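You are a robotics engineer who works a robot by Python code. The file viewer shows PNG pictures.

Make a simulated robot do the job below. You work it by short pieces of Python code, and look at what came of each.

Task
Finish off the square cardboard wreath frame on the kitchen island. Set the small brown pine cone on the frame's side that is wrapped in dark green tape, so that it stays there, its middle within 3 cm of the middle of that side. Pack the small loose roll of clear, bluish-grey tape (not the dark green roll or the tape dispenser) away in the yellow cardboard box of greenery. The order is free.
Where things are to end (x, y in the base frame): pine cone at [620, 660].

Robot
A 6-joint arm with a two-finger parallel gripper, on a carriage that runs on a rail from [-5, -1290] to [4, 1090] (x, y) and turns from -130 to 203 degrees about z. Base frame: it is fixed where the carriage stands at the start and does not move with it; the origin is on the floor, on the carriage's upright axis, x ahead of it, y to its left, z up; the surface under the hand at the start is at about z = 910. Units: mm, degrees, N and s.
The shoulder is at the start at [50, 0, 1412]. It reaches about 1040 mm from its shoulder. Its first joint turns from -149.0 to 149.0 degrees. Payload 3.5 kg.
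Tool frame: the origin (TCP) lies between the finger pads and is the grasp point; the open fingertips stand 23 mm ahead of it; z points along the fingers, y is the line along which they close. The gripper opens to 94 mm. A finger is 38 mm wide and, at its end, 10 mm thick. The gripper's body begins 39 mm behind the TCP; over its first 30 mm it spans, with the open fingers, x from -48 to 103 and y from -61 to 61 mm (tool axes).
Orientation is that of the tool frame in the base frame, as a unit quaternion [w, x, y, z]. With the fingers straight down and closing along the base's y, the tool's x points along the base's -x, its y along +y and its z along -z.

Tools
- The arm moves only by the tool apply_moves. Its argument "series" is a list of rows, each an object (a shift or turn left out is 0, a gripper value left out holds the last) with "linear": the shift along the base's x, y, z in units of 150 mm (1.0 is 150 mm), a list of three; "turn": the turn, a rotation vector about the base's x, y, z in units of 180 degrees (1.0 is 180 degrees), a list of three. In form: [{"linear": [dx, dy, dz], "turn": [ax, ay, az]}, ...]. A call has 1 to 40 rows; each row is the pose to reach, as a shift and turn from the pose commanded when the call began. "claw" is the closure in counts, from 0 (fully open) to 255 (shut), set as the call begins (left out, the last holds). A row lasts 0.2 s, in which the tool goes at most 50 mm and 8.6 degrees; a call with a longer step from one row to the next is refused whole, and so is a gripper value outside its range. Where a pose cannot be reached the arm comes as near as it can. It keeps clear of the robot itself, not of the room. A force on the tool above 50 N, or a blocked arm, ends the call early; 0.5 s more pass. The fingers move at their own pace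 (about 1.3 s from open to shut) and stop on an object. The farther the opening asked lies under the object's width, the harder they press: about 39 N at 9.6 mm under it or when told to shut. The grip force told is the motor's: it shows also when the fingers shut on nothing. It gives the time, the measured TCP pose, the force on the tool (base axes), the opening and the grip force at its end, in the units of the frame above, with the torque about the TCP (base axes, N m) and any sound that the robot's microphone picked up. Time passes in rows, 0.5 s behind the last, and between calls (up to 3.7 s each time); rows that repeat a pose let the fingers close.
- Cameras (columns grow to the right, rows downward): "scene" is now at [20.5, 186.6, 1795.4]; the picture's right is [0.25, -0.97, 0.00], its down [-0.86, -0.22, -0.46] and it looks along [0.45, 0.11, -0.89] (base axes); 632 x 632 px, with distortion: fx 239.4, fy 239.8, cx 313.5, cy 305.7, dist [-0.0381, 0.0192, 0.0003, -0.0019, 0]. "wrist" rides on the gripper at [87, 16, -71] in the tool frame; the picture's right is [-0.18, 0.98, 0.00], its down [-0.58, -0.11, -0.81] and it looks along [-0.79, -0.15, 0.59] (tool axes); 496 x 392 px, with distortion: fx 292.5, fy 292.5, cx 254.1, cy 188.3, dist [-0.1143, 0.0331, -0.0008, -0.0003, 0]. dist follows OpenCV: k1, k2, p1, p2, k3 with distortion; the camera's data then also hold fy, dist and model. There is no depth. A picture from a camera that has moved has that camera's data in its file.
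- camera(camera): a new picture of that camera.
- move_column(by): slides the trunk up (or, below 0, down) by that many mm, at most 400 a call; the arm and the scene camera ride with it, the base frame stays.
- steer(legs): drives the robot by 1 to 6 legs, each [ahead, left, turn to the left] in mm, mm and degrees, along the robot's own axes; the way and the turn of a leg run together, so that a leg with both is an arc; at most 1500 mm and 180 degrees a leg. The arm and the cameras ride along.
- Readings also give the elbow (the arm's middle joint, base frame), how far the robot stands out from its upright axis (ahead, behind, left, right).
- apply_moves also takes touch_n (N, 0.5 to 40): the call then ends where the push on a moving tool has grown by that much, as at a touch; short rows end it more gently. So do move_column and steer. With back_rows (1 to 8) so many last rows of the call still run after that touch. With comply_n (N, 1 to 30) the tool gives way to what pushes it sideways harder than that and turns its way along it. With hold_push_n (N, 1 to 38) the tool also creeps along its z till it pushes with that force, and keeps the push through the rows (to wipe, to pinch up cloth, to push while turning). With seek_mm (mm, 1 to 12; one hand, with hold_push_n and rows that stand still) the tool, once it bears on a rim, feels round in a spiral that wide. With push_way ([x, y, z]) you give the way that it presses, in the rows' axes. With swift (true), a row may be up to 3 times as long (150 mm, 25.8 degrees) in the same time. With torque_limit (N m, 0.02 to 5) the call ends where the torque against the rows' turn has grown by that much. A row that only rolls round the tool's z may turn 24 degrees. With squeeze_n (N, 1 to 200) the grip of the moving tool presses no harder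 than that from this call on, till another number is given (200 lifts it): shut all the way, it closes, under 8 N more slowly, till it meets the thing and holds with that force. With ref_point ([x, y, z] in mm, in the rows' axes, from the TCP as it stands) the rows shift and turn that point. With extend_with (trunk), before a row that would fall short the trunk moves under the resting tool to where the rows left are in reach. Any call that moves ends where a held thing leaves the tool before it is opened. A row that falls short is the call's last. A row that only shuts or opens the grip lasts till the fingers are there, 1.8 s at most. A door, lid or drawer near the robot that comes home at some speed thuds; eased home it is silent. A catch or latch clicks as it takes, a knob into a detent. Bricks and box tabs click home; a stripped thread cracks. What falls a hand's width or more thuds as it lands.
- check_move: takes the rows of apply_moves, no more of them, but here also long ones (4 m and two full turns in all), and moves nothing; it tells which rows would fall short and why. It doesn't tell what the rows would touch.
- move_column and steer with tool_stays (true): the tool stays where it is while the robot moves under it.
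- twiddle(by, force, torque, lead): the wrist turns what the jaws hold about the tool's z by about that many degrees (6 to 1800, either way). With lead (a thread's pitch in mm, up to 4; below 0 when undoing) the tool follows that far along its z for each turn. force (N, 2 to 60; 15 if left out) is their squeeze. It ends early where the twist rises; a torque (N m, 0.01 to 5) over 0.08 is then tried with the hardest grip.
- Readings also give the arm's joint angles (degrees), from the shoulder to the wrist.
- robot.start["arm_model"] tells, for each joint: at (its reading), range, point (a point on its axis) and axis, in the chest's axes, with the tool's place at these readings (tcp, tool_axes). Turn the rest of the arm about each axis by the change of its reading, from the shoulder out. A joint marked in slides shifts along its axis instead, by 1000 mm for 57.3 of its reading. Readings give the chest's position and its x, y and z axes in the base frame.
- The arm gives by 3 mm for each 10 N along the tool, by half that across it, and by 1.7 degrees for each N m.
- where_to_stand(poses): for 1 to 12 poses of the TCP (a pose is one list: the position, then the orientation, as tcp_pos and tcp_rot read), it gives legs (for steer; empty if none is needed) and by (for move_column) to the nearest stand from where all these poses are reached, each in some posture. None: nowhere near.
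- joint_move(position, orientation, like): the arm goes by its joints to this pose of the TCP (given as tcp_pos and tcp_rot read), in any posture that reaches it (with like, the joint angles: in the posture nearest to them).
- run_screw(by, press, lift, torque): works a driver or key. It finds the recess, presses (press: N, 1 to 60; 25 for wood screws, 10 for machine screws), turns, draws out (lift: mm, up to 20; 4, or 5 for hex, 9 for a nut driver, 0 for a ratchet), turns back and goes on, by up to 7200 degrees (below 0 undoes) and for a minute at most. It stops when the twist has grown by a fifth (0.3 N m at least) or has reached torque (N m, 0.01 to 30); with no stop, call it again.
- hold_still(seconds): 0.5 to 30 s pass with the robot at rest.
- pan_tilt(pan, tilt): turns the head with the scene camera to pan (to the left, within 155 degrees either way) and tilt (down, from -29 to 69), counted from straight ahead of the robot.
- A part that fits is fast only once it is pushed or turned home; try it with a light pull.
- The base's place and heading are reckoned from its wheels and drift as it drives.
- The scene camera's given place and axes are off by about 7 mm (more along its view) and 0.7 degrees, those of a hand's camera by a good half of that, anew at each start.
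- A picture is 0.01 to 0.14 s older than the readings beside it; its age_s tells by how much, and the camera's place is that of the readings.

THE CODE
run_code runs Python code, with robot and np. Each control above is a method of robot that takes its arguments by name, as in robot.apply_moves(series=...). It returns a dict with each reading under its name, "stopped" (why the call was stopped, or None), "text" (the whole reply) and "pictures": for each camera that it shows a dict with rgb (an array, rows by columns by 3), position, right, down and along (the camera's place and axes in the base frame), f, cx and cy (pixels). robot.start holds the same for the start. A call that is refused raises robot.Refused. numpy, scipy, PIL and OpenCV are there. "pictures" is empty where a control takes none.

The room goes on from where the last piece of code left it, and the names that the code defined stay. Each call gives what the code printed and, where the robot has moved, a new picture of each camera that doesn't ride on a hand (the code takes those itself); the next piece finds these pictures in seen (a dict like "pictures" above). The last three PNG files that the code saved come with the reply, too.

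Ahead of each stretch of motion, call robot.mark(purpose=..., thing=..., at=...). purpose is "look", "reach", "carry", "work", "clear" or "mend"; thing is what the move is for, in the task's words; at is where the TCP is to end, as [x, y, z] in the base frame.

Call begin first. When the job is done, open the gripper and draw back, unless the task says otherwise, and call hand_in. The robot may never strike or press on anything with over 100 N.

Request:
begin()

```text
The code runs in /workdir/runs/start0.
clock: 0.0
tcp_pos: [611.8, -133.3, 1239.1]
tcp_rot: [-0.001, 0.0, 1.0, -0.001]
contact_force: [-0.1, 0.0, -0.3]
ft_torque: [-0.02, -0.04, -0.03]
gripper_width: 93.9
grip_force: 0.1
joint angles: [13.3, 0.0, 5.1, 5.1, 0.0, -90.0, -13.3]
elbow: [515.0, -112.0, 1409.0]
trunk travel left (down, up): [-937.0, 33.0]
robot x, y, heading: [-1.1, -0.1, -0.0]
stands out: [660.0, 218.0, 1300.0, 1500.0]
chest position: [0.2, -0.1, 1410.9]
chest axes: [[1.0, 0.0, 0.0], [0.0, 1.0, 0.0], [0.0, 0.0, 1.0]]
head pan, tilt: [14.2, 62.5]
at 0 s; pictures: scene
```

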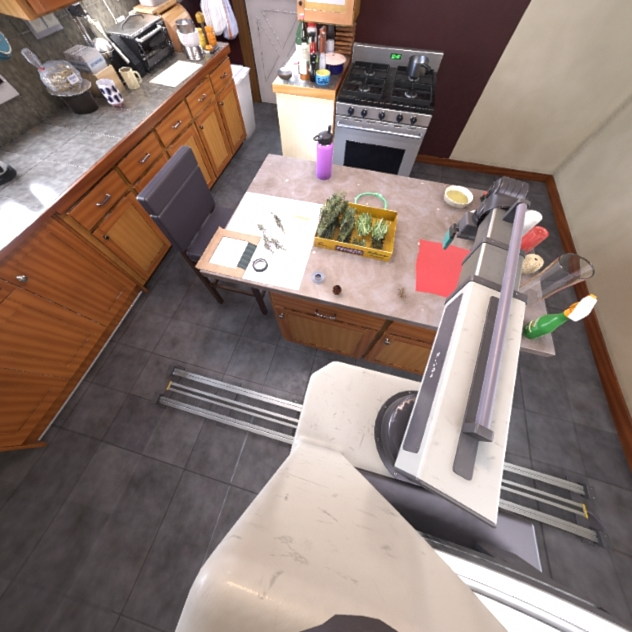

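```python
import cv2, json
from PIL import Image
print({k:v for k,v in robot.start.items() if k not in('pictures','text')})
p=robot.start['pictures']['scene']
print({k:v for k,v in p.items() if k!='rgb'})
def crop(p,x0,y0,x1,y1,s,name):
    im=Image.fromarray(p['rgb'] if isinstance(p,dict) else p).crop((x0,y0,x1,y1)).resize(((x1-x0)*s,(y1-y0)*s),Image.BICUBIC); im.save(name)
crop(p,185,160,445,330,5,'a.png')
w=robot.camera(camera='wrist')
pw=w['pictures']['wrist']
print({k:v for k,v in pw.items() if k!='rgb'})
crop(pw,0,0,496,392,2,'w.png')
```

```text
{'stopped': None, 'clock': 0.0, 'tcp_pos': [611.8, -133.3, 1239.1], 'tcp_rot': [-0.001, 0.0, 1.0, -0.001], 'contact_force': [-0.1, 0.0, -0.3], 'ft_torque': [-0.02, -0.04, -0.03], 'gripper_width': 93.9, 'grip_force': 0.1, 'joint angles': [13.3, 0.0, 5.1, 5.1, 0.0, -90.0, -13.3], 'elbow': [515.0, -112.0, 1409.0], 'trunk travel left (down, up)': [-937.0, 33.0], 'robot x, y, heading': [-1.1, -0.1, -0.0], 'stands out': [660.0, 218.0, 1300.0, 1500.0], 'chest position': [0.2, -0.1, 1410.9], 'chest axes': [[1.0, 0.0, 0.0], [0.0, 1.0, 0.0], [0.0, 0.0, 1.0]], 'head pan, tilt': [14.2, 62.5], 'arm_model': {'at': [13.27, 0.0, 5.09, 5.09, 0.0, -90.0, -13.27], 'range': [[-147.0, 147.0], [0.0, 0.0], [0.0, 14.0], [0.0, 14.0], [-164.0, 164.0], [-115.0, 115.0], [-172.0, 172.0]], 'point': [[50.0, 0.0, -110.0], [50.0, 0.0, 0.0], [409.0, -84.7, 0.0], [514.9, -109.6, 0.0], [514.9, -109.6, 0.0], [612.2, -132.6, 0.0], [612.2, -132.6, -65.0]], 'axis': [[0.0, 0.0, -1.0], [0.0, 0.0, 0.0], [0.9733, -0.2295, 0.0], [0.9733, -0.2295, 0.0], [0.9733, -0.2295, 0.0], [-0.2295, -0.9733, 0.0], [0.0, 0.0, -1.0]], 'slides': [False, False, True, True, False, False, False], 'tcp': [612.2, -132.6, -172.0], 'tool_axes': [[-1.0, 0.0, 0.0], [0.0, 1.0, 0.0], [0.0, 0.0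, -1.0]]}}
{'position': array([  20.5,  186.6, 1795.4]), 'right': array([ 0.2456, -0.9694,  0.    ]), 'down': array([-0.8595, -0.2178, -0.4623]), 'along': array([ 0.4482,  0.1136, -0.8867]), 'f': 239.4, 'cx': 313.5, 'cy': 305.7, 'fy': 239.8, 'dist': array([-0.0381,  0.0192,  0.0003, -0.0019,  0.    ]), 'model': 'radial', 'age_s': 0.029}
{'position': array([ 526. , -116.9, 1309.8]), 'right': array([1.833e-01, 9.830e-01, 5.000e-04]), 'down': array([ 0.5809, -0.1086,  0.8067]), 'along': array([ 0.793 , -0.1475, -0.591 ]), 'f': 292.5, 'cx': 254.1, 'cy': 188.3, 'fy': 292.5, 'dist': array([-0.1143,  0.0331, -0.0008, -0.0003,  0.    ]), 'model': 'radial', 'age_s': 0.026}
at 0 s; pictures: a.png, w.png
```

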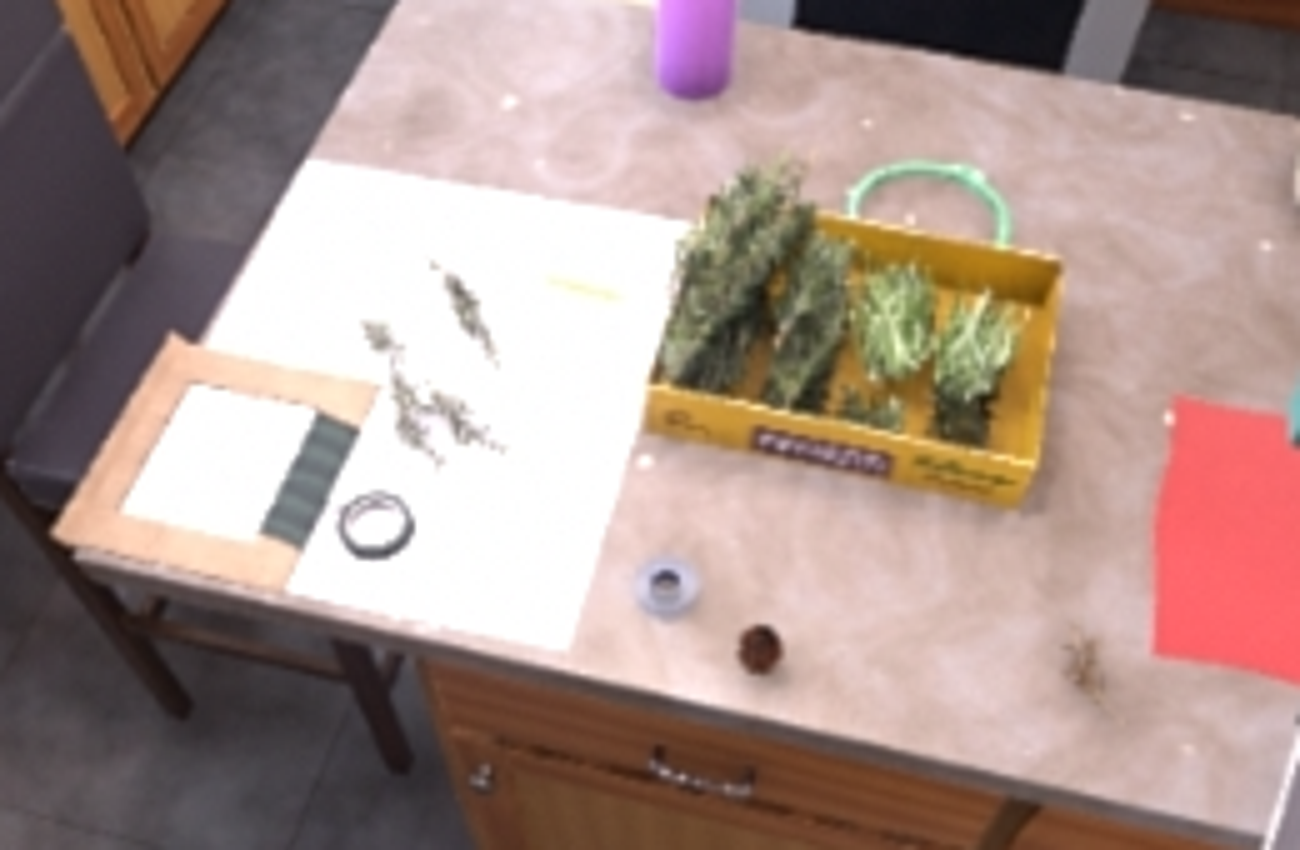

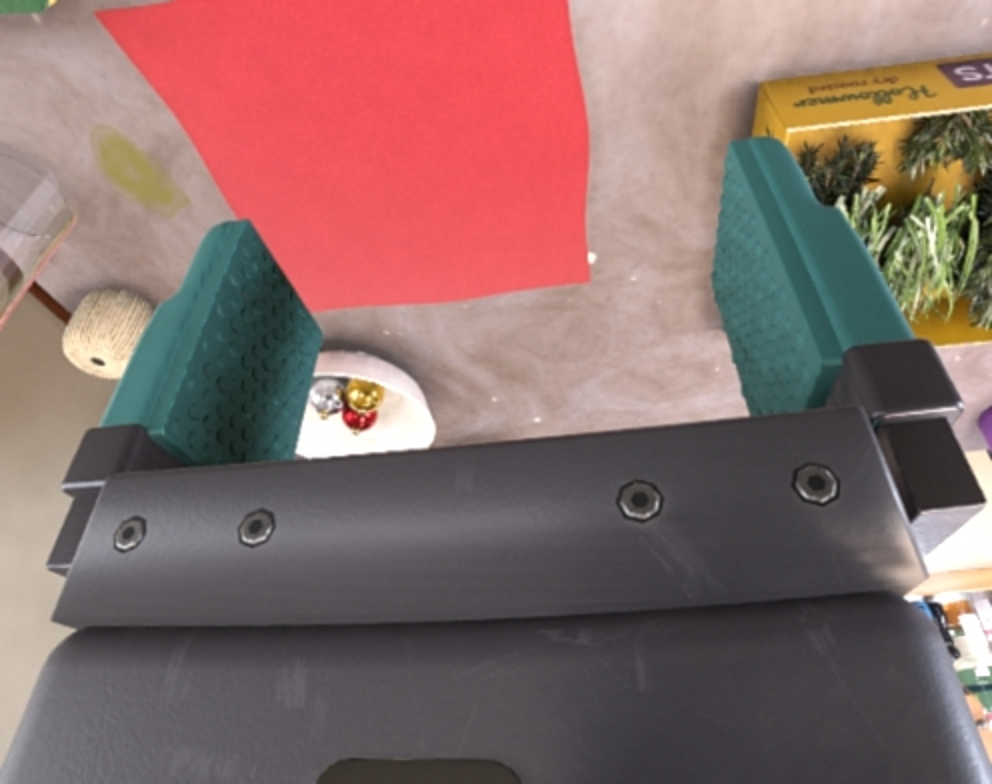

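```python
from scipy.spatial.transform import Rotation as R
def K(p): return np.array([[p['f'],0,p['cx']],[0,p.get('fy',p['f']),p['cy']],[0,0,1.]])
def ray(p,u,v):
    x,y=cv2.undistortPointsIter(np.array([[[u,v]]],float),K(p),np.array(p['dist'],float),None,None,(3,100,1e-9))[0,0]
    d=x*np.array(p['right'])+y*np.array(p['down'])+np.array(p['along']); return d/np.linalg.norm(d)
def hit(p,u,v,z):
    d=ray(p,u,v); o=np.array(p['position']); return o+d*(z-o[2])/d[2]
def proj(p,P):
    M=np.array([p['right'],p['down'],p['along']]); q=(np.atleast_2d(np.array(P,float))-p['position'])@M.T
    return cv2.projectPoints(q,np.zeros(3),np.zeros(3),K(p),np.array(p['dist'],float))[0][:,0]
def cp(u,v,x0=185,y0=160,s=5): return (x0+(u+.5)/s-.5,y0+(v+.5)/s-.5)
for n,(u,v,z) in dict(cone=(760,648,925),tape=(666,585,925),green=(312,481,915),g1=(320,411,915),g2=(360,430,915),g3=(302,550,915),g4=(262,530,915),groll=(376,523,920),
  boxFLb=(645,430,910),boxFRb=(1020,508,910),boxFRt=(1035,465,975),boxBRt=(1062,260,975),boxFLt=(650,385,975),edge1=(570,668,910),edge2=(1200,820,910),burr=(1082,665,920),bottle=(692,85,910)).items():
    print(n,hit(p,*cp(u,v),z).round())
print(hit(pw,757/2,85/2,910),hit(pw,785/2,130/2,975),hit(pw,590/2,281/2,910),hit(p,*cp(1176,396),910))
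crop(p,305,180,410,270,10,'a.png')
crop(p,305,262,350,302,20,'b.png')
print(robot.check_move(series=[{"linear":[0,0,-1]},{"linear":[0,2,-1]},{"linear":[-.5,2.5,-2]},{"linear":[0,5.3,-2]}])['text'])
print(robot.where_to_stand(poses=[[540,220,930,0,0,1,0],[620,660,940,0,0,1,0],[570,310,930,0,0,1,0],[850,80,960,0,0,1,0]])['text'])
```

```text
cone [561. 222. 925.]
tape [604. 315. 925.]
green [644. 665. 915.]
g1 [726. 689. 915.]
g2 [713. 643. 915.]
g3 [568. 644. 915.]
g4 [580. 688. 915.]
groll [609. 587. 920.]
boxFLb [784. 379. 910.]
boxFRb [780.  19. 910.]
boxFRt [775.  23. 975.]
boxBRt [1042.   21.  975.]
boxFLt [781. 374. 975.]
edge1 [511. 377. 910.]
edge2 [ 500. -157.  910.]
burr [616. -48. 920.]
bottle [1311.  455.  910.]
[751.77603754  20.41227555 910.        ] [748.24915573  19.95028571 975.        ] [ 925.78163412 -112.20068685  910.        ] [ 958.48613128 -118.65796571  910.        ]
would fall short: row 1, 2, 3, 4 (row 1: the arm can't take that pose from this posture; short by 150.0 mm and 0.0 degrees; no clear posture reaches the last pose from here; with extend_with the robot looks for a place from which the rows are in reach)
legs: None
by: None
at 0 s; pictures: scene, a.png, b.png
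```

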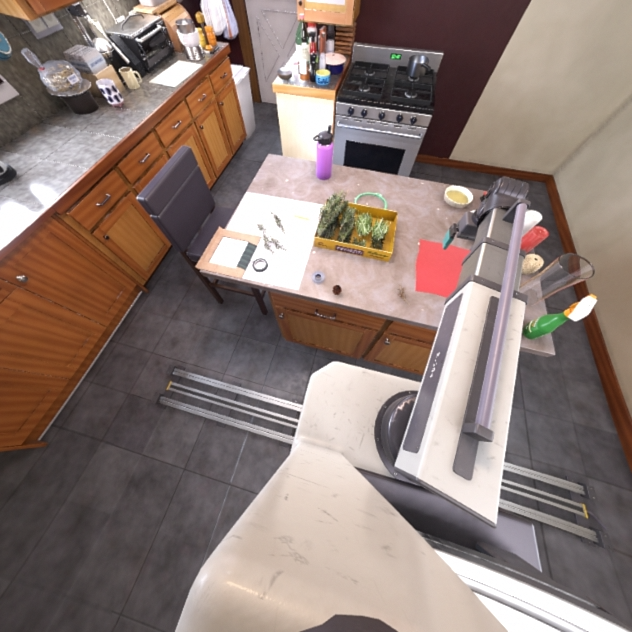

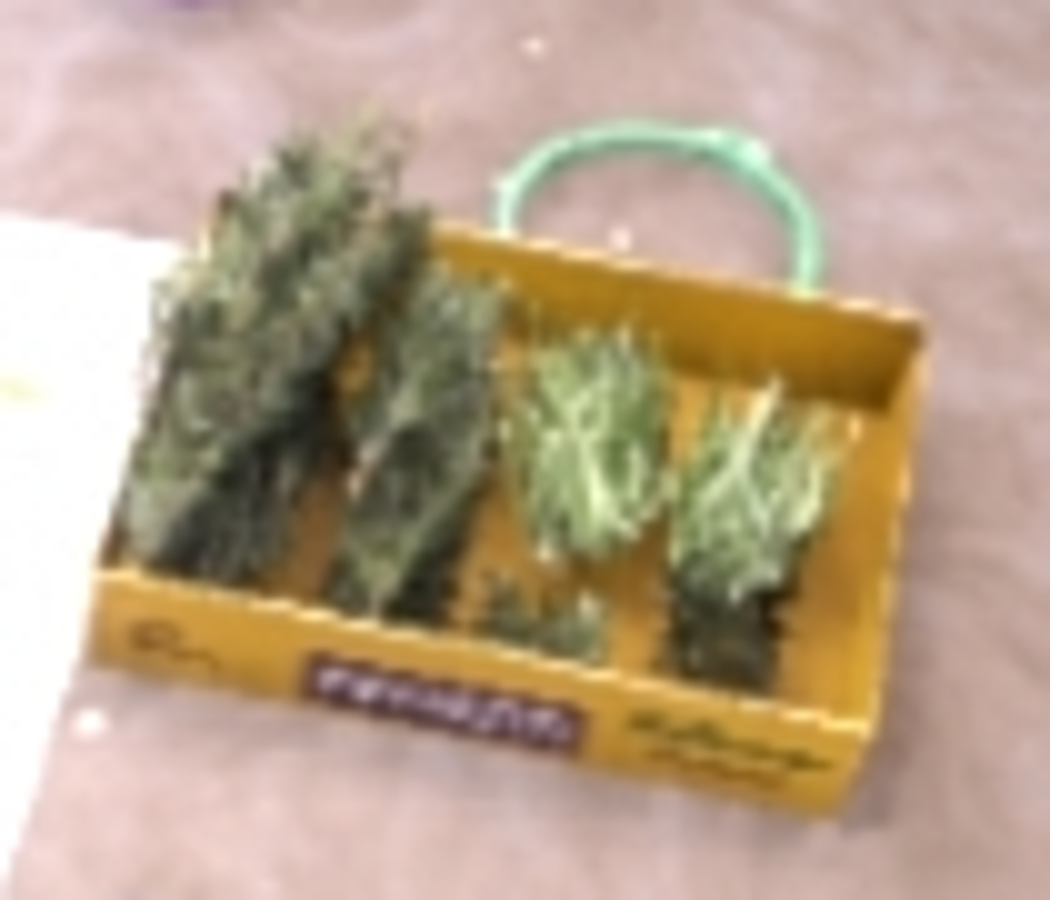

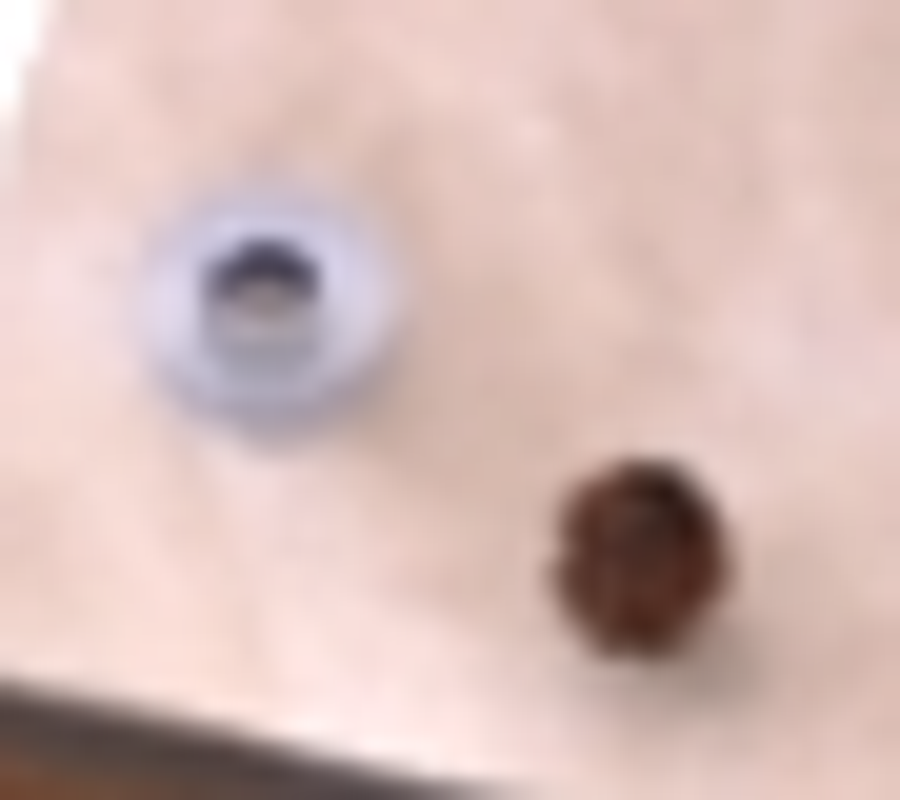

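```python
for dz in (-10,-20,-30,-40,-50,-60,-80,-100,20,30):
    print(dz,robot.check_move(series=[{"linear":[0,0,dz/150]}])['text'])
print(robot.check_move(series=[{"linear":[-70/150,355/150,0]},{"linear":[8/150,793/150,0]},{"linear":[240/150,200/150,0]}])['text'])
for P in ([540,220,930],[620,660,940],[570,310,930],[850,80,960],[900,60,960],[540,220,1100]):
    print(P,robot.where_to_stand(poses=[P+[0,0,1,0]])['text'])
```

```text
-10 would fall short: row 1 (row 1: the arm can't take that pose from this posture; short by 10.0 mm and 0.0 degrees; no clear posture reaches the last pose from here; with extend_with the robot looks for a place from which the rows are in reach)
-20 would fall short: row 1 (row 1: the arm can't take that pose from this posture; short by 20.0 mm and 0.0 degrees; no clear posture reaches the last pose from here; with extend_with the robot looks for a place from which the rows are in reach)
-30 would fall short: row 1 (row 1: the arm can't take that pose from this posture; short by 30.0 mm and 0.0 degrees; no clear posture reaches the last pose from here; with extend_with the robot looks for a place from which the rows are in reach)
-40 would fall short: row 1 (row 1: the arm can't take that pose from this posture; short by 40.0 mm and 0.0 degrees; no clear posture reaches the last pose from here; with extend_with the robot looks for a place from which the rows are in reach)
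-50 would fall short: row 1 (row 1: the arm can't take that pose from this posture; short by 50.0 mm and 0.0 degrees; the last pose is in reach with the trunk moved by -50.0 mm; with extend_with the robot looks for a place from which the rows are in reach)
-60 would fall short: row 1 (row 1: the arm can't take that pose from this posture; short by 60.0 mm and 0.0 degrees; no clear posture reaches the last pose from here; with extend_with the robot looks for a place from which the rows are in reach)
-80 would fall short: row 1 (row 1: the arm can't take that pose from this posture; short by 80.0 mm and 0.0 degrees; no clear posture reaches the last pose from here; with extend_with the robot looks for a place from which the rows are in reach)
-100 would fall short: row 1 (row 1: the arm can't take that pose from this posture; short by 100.0 mm and 0.0 degrees; the last pose is in reach with the trunk moved by -100.0 mm; with extend_with the robot looks for a place from which the rows are in reach)
20 would fall short: row 1 (row 1: the arm can't take that pose from this posture; short by 20.0 mm and 0.0 degrees; no clear posture reaches the last pose from here; with extend_with the robot looks for a place from which the rows are in reach)
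30 would fall short: row 1 (row 1: the arm can't take that pose from this posture; short by 30.0 mm and 0.0 degrees; no clear posture reaches the last pose from here; with extend_with the robot looks for a place from which the rows are in reach)
every row is in reach
[540, 220, 930] legs: None
by: None
[620, 660, 940] legs: [[1.1, 296.5, 0.0]]
by: -300.0
[570, 310, 930] legs: None
by: None
[850, 80, 960] legs: None
by: None
[900, 60, 960] legs: None
by: None
[540, 220, 1100] legs: None
by: None
at 0 s; pictures: scene
```

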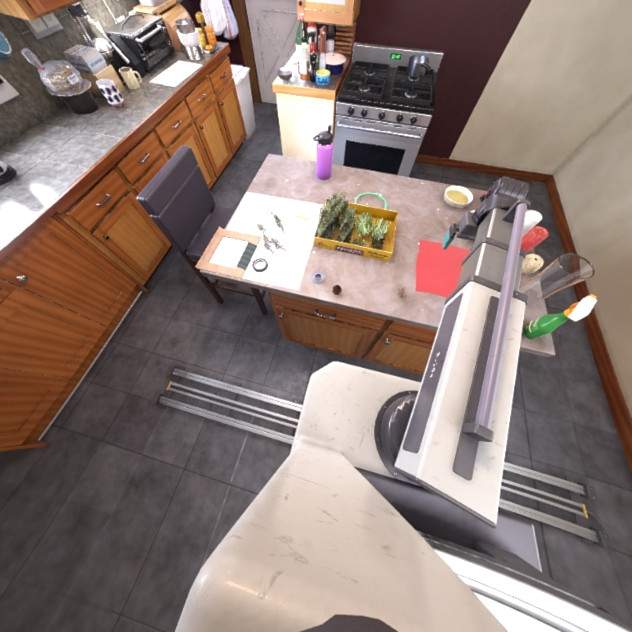

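```python
p0=p; pw0=pw
robot.mark(purpose="reach",thing="small brown pine cone",at=[540,220,937])
r=robot.move_column(by=-220)
print(r['text'])
p1=robot.camera(camera='scene')['pictures']['scene']
pw1=robot.camera(camera='wrist')['pictures']['wrist']
crop(pw1,0,0,496,392,2,'w.png')
crop(p1,155,110,455,290,5,'a.png')
```

```text
clock: 3.0
tcp_pos: [612.2, -131.2, 1019.9]
tcp_rot: [-0.001, 0.0, 1.0, -0.001]
contact_force: [-0.6, -0.4, 0.2]
ft_torque: [0.03, -0.01, 0.0]
gripper_width: 93.9
grip_force: 0.2
joint angles: [13.3, 0.0, 5.1, 5.1, 0.0, -90.0, -13.3]
elbow: [512.5, -107.7, 1191.6]
trunk travel left (down, up): [-717.0, 253.0]
robot x, y, heading: [-1.1, -0.1, -0.0]
stands out: [660.0, 219.0, 1300.0, 1500.0]
chest position: [-0.0, 0.3, 1191.0]
chest axes: [[1.0, 0.0, 0.0], [0.0, 1.0, 0.0], [0.0, 0.0, 1.0]]
head pan, tilt: [14.2, 62.5]
at 3 s; pictures: scene, w.png, a.png
```

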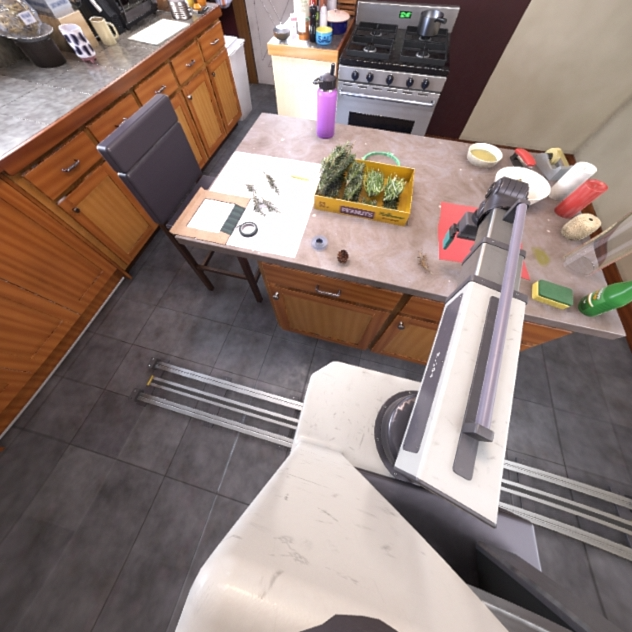

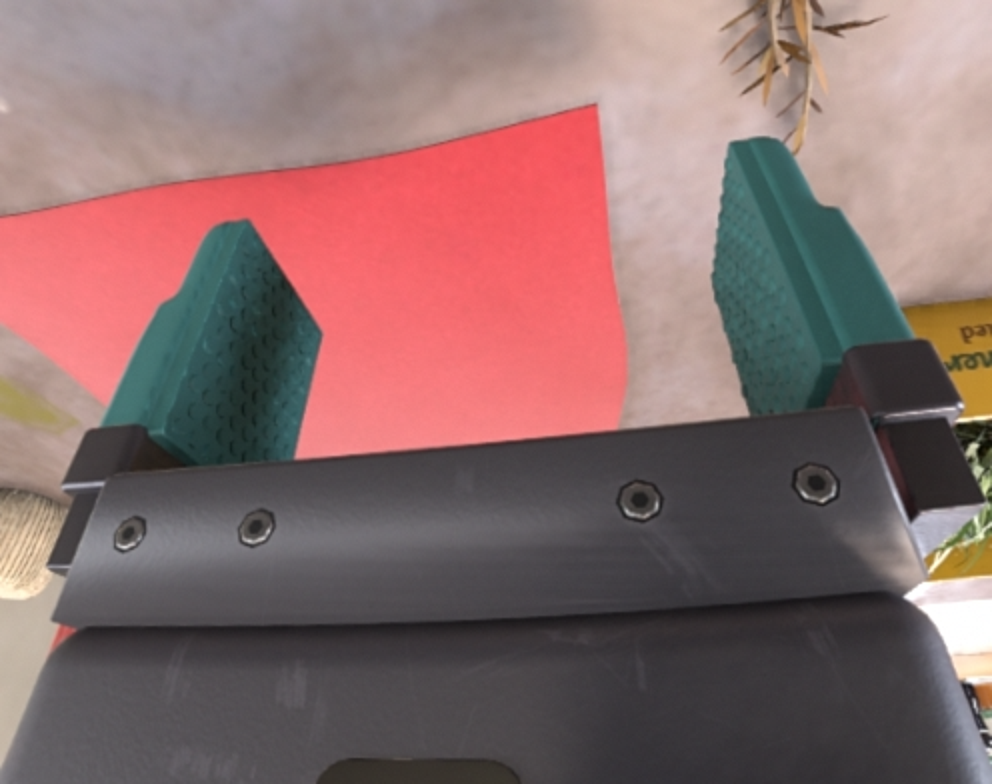

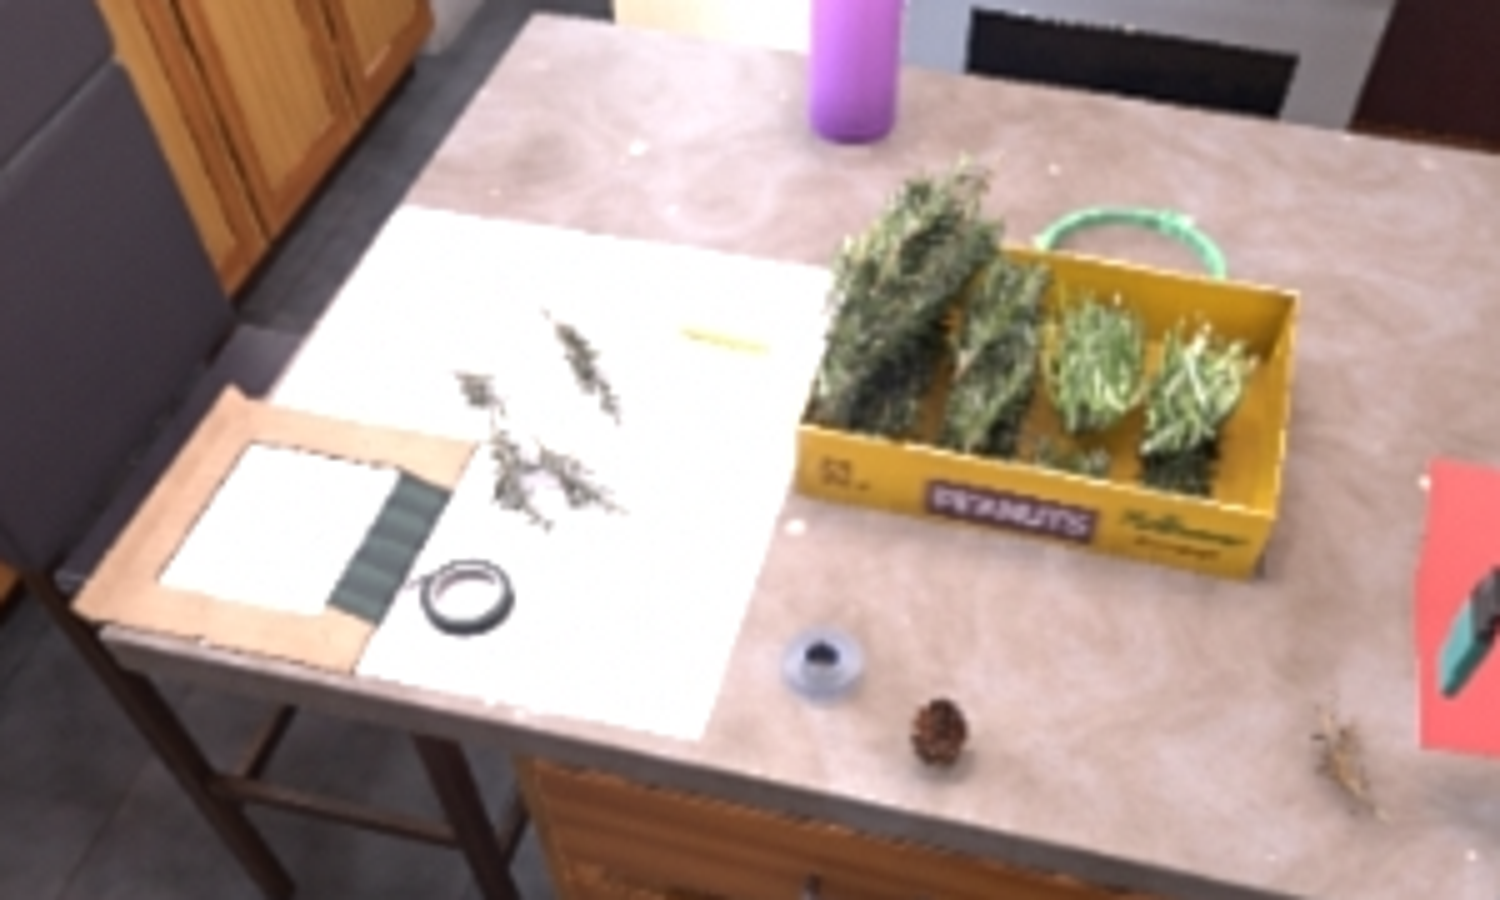

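```python
c1=lambda u,v:cp(u,v,155,110,5)
cw=lambda u,v:cp(u,v,0,0,2)
def tri(obs):
    A=np.zeros((3,3));b=np.zeros(3)
    for p_,uv in obs:
        d=ray(p_,*uv);M=np.eye(3)-np.outer(d,d);A+=M;b+=M@p_['position']
    return np.linalg.solve(A,b)
pts={
 'redNL':[(p0,cp(1154,654)),(p1,c1(1420,747)),(pw1,cw(597,103))],
 'redFL':[(p0,cp(1176,396)),(p1,c1(1431,460)),(pw0,cw(590,281))],
 'speck':[(p0,cp(1169,417)),(p1,c1(1425,482)),(pw0,cw(592,258))],
 'boxFRb':[(p0,cp(1020,508)),(p1,c1(1253,578)),(pw0,cw(759,83))],
 'boxFRt':[(p0,cp(1035,465)),(p1,c1(1275,514)),(pw0,cw(787,131))],
 'speck2':[(p0,cp(645,462)),(p1,c1(795,526))],
 'speck3':[(p0,cp(509,102)),(p1,c1(638,149))],
 'paper':[(p0,cp(570,651)),(p1,c1(700,740))],
 'cone':[(p0,cp(760,648)),(p1,c1(940,733))],
 'tape':[(p0,cp(666,585)),(p1,c1(823,662))],
 'green':[(p0,cp(312,481)),(p1,c1(390,545))],
 'boxBRt':[(p0,cp(1062,260)),(p1,c1(1298,291))],
}
for n,o in pts.items():
    print(n,[hit(a,*b,910).round()[:2] for a,b in o],tri(o[:2]).round(),tri(o).round())
crop(p1,305,228,360,270,20,'b.png')
crop(p1,310,135,425,230,10,'a.png')
# finger tips in scene
for s in(-1,1): print(proj(p1,[612.2+s*19,-131.2+52,1019.9-23]), proj(p1,[612.2+s*19,-131.2+47,1019.9-23]))
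crop(p1,430,190,510,270,12,'c.png')
```

```text
redNL [array([ 650., -112.]), array([ 646., -112.]), array([ 624., -107.])] [ 657. -116.  899.] [ 623. -104.  933.]
redFL [array([ 958., -119.]), array([ 957., -121.]), array([ 925., -113.])] [ 959. -120.  909.] [ 919. -110.  934.]
speck [array([ 929., -113.]), array([ 929., -116.]), array([ 896., -109.])] [ 926. -114.  912.] [ 890. -105.  935.]
boxFRb [array([780.,  19.]), array([782.,  15.]), array([750.,  21.])] [770.  19. 921.] [748.  20. 936.]
boxFRt [array([835.,  10.]), array([858.,   2.]), array([792.,  48.])] [770.  23. 981.] [753.  23. 989.]
speck2 [array([746., 370.]), array([748., 370.])] [740. 368. 917.] [740. 368. 917.]
speck3 [array([1227.,  654.]), array([1231.,  654.])] [1218.  650.  917.] [1218.  650.  917.]
paper [array([527., 381.]), array([525., 383.])] [531. 384. 902.] [531. 384. 902.]
cone [array([571., 223.]), array([573., 221.])] [565. 221. 919.] [565. 221. 919.]
tape [array([614., 317.]), array([616., 316.])] [610. 316. 916.] [610. 316. 916.]
green [array([647., 667.]), array([651., 672.])] [634. 658. 928.] [634. 658. 928.]
boxBRt [array([1123.,    7.]), array([1162.,   -2.])] [1020.   23.  993.] [1020.   23.  993.]
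[[440.59014683 252.36182219]] [[442.20832944 252.68075616]]
[[440.56903715 243.3791701 ]] [[442.15093738 243.6853501 ]]
at 3 s; pictures: b.png, a.png, c.png
```

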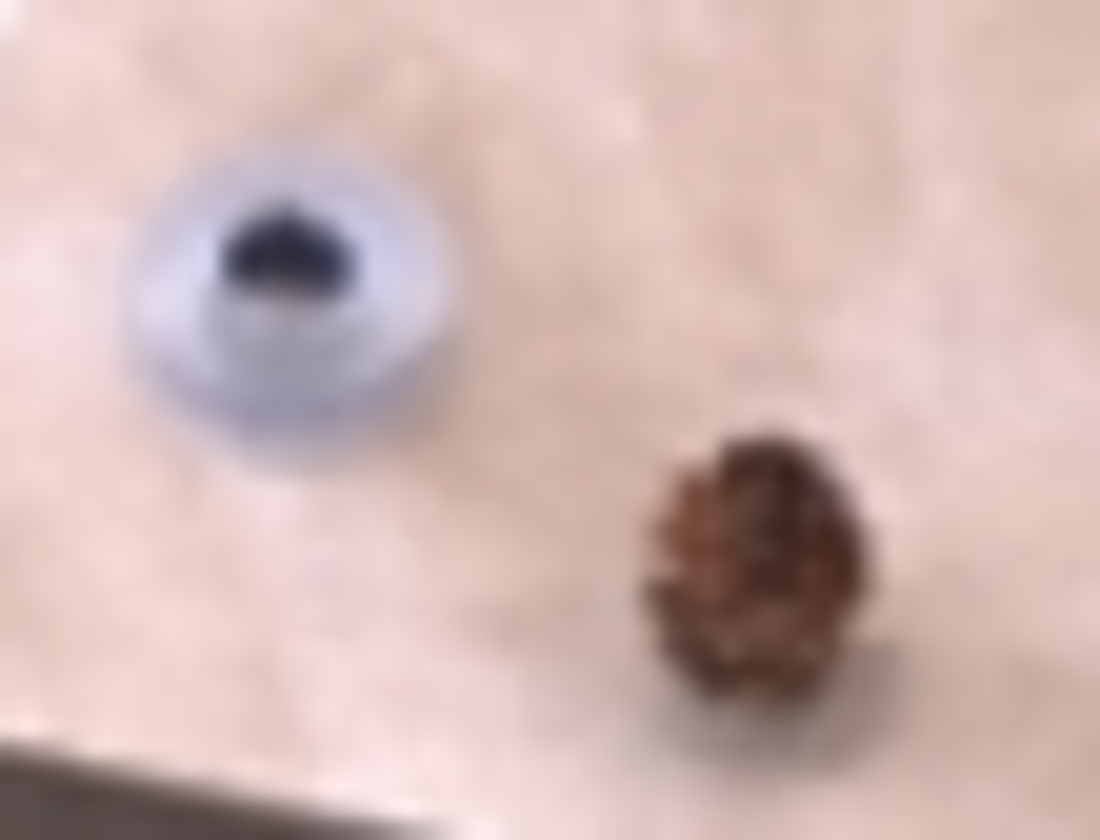

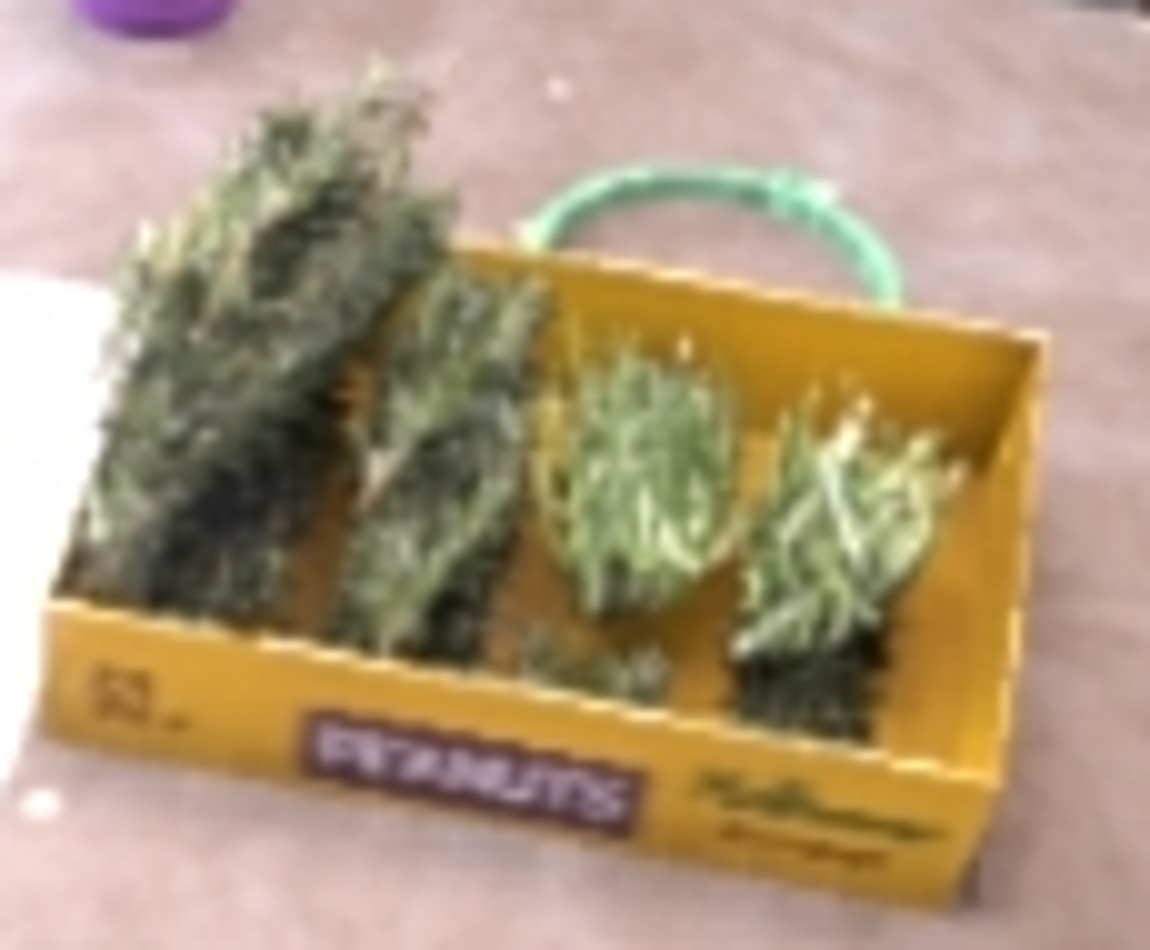

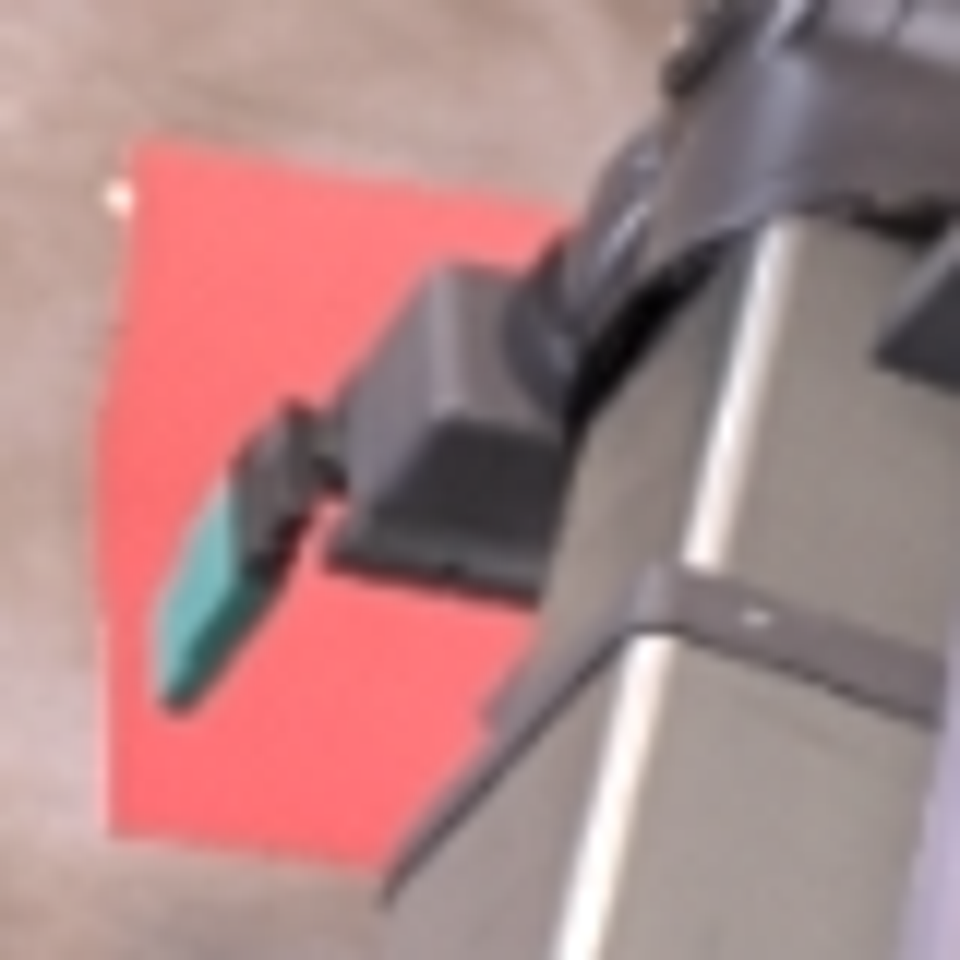

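```python
def rows_to(d,yaw=0,vmax=45,nmin=3):
    d=np.array(d,float); n=int(max(nmin,np.ceil(1.5*np.linalg.norm(d)/vmax),np.ceil(1.5*abs(yaw)/8)))
    t=np.arange(1,n+1)/n; s=3*t**2-2*t**3
    return [{"linear":(d*k/150).tolist(),"turn":[0,0,float(yaw*k/180)]} for k in s]
def show(r):
    print({k:r.get(k) for k in('stopped','clock','tcp_pos','tcp_rot','contact_force','gripper_width','grip_force','joint angles')})
cur=np.array(r['tcp_pos'])
rows=rows_to([538-cur[0],221-cur[1],0])
print(robot.check_move(series=rows)['text'])
robot.mark(purpose="reach",thing="small brown pine cone",at=[538,221,938])
r=robot.apply_moves(series=rows,claw=55)
print(r['text'])
pw2=robot.camera(camera='wrist')['pictures']['wrist']
crop(pw2,0,0,496,392,2,'w.png')
```

```text
every row is in reach
clock: 5.8
tcp_pos: [538.0, 220.0, 1020.7]
tcp_rot: [-0.001, 0.0, 1.0, -0.001]
contact_force: [-0.1, 0.1, 0.4]
ft_torque: [0.01, 0.01, -0.01]
gripper_width: 74.0
grip_force: 0.1
joint angles: [-24.3, 0.0, 3.9, 3.9, 0.0, -90.0, 24.3]
elbow: [446.0, 179.8, 1194.0]
joints allow a turn about the tool's z of: [140.0, -190.0]
trunk travel left (down, up): [-717.0, 253.0]
robot x, y, heading: [-1.1, -0.1, -0.0]
stands out: [587.0, 219.0, 1300.0, 1500.0]
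chest position: [-0.0, 0.2, 1191.1]
chest axes: [[1.0, 0.0, 0.0], [0.0, 1.0, 0.0001], [0.0, -0.0001, 1.0]]
head pan, tilt: [14.2, 62.5]
at 6 s; pictures: scene, w.png
```

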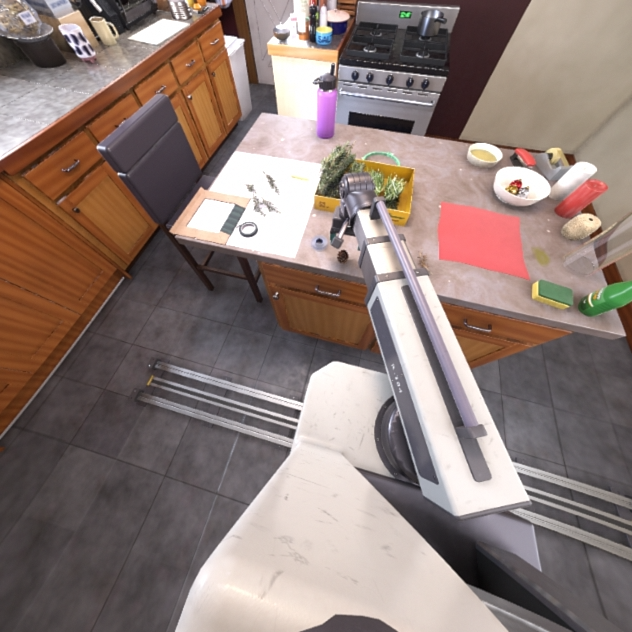

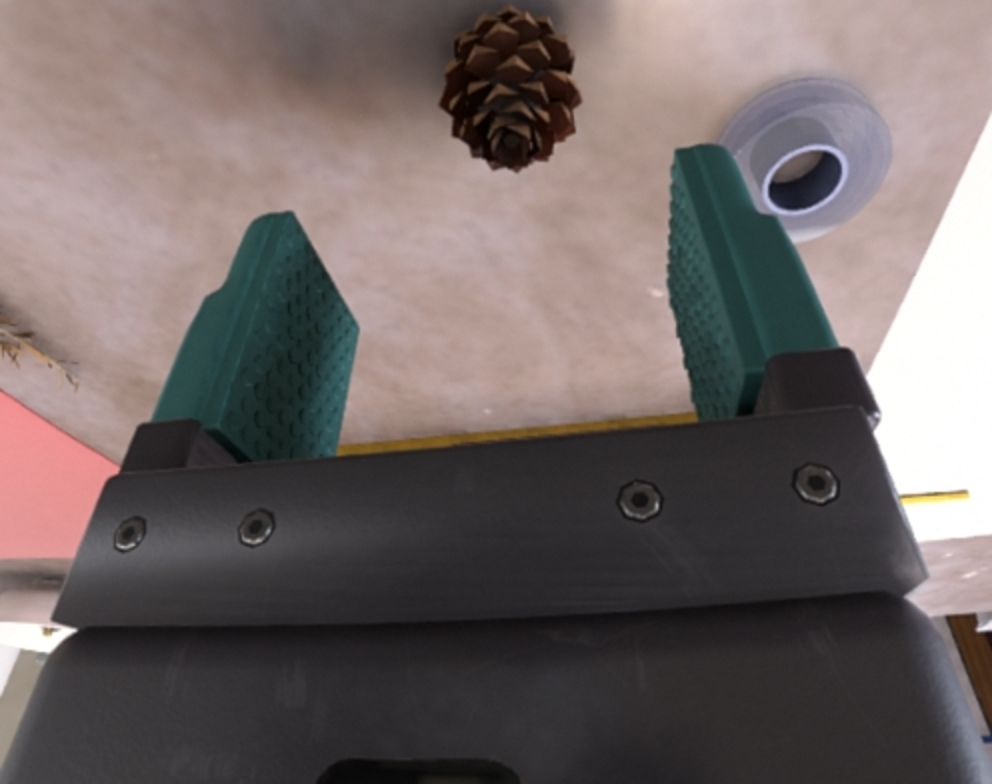

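```python
for z in (940,945,950,955,960): print('tip',hit(pw2,*cw(511,146),z).round(1))
for z in (922,927,932): print('sides',hit(pw2,*cw(440,88),z).round(1),hit(pw2,*cw(581,88),z).round(1), 'near',hit(pw2,*cw(511,6),z-8).round(1))
for z in (925,929,932): print('tape',hit(pw2,*cw(805,179),z).round(1),hit(pw2,*cw(891,152),z).round(1),hit(pw2,*cw(800,242),z).round(1))
print('tape bottom near',hit(pw2,*cw(800,79),910).round(1))
print('box',hit(pw2,*cw(345,446),910).round(1),hit(pw2,*cw(690,413),910).round(1))
print('twig tip',tri([(pw1,cw(794,152)),(pw2,cw(77,385))]))
im=cv2.resize(pw2['rgb'],None,fx=3,fy=3,interpolation=cv2.INTER_CUBIC)
def circ(im,p_,c,rad,s=3,col=(0,255,0)):
    a=np.linspace(0,2*np.pi,60);P=np.c_[c[0]+rad*np.cos(a),c[1]+rad*np.sin(a),np.full(60,c[2])]
    cv2.polylines(im,[((proj(p_,P)+.5)*s-.5).round().astype(np.int32)],True,col,1)
T=np.array(r['tcp_pos'])
for sx in(-19,19):
  for sy in(-37,37):
    q=(proj(pw2,T+[sx,sy,-23])[0]+.5)*3; cv2.circle(im,tuple(q.astype(int)),4,(255,0,0),-1)
Image.fromarray(im).save('w.png')
crop(pw2,200,0,460,130,6,'b.png')
```

```text
tip [542.4 218.5 940. ]
tip [539.4 219.1 945. ]
tip [536.3 219.6 950. ]
tip [533.3 220.2 955. ]
tip [530.2 220.7 960. ]
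sides [530.4 199.5 922. ] [538.  240.3 922. ] near [514.6 223.7 914. ]
sides [528.1 200.6 927. ] [535.4 240.2 927. ] near [512.8 224.  919. ]
sides [525.7 201.6 932. ] [532.8 240.  932. ] near [511.  224.3 924. ]
tape [579.5 311.8 925. ] [572.8 338.5 925. ] [607.9 315.6 925. ]
tape [576.4 309.9 929. ] [569.9 336.  929. ] [604.1 313.6 929. ]
tape [574.  308.5 932. ] [567.6 334.1 932. ] [601.3 312.1 932. ]
tape bottom near [551.8 309.8 910. ]
box [744.2  75.9 910. ] [744.5 285.8 910. ]
twig tip [648.97277609 -41.52518524 915.3960518 ]
at 6 s; pictures: w.png, b.png
```

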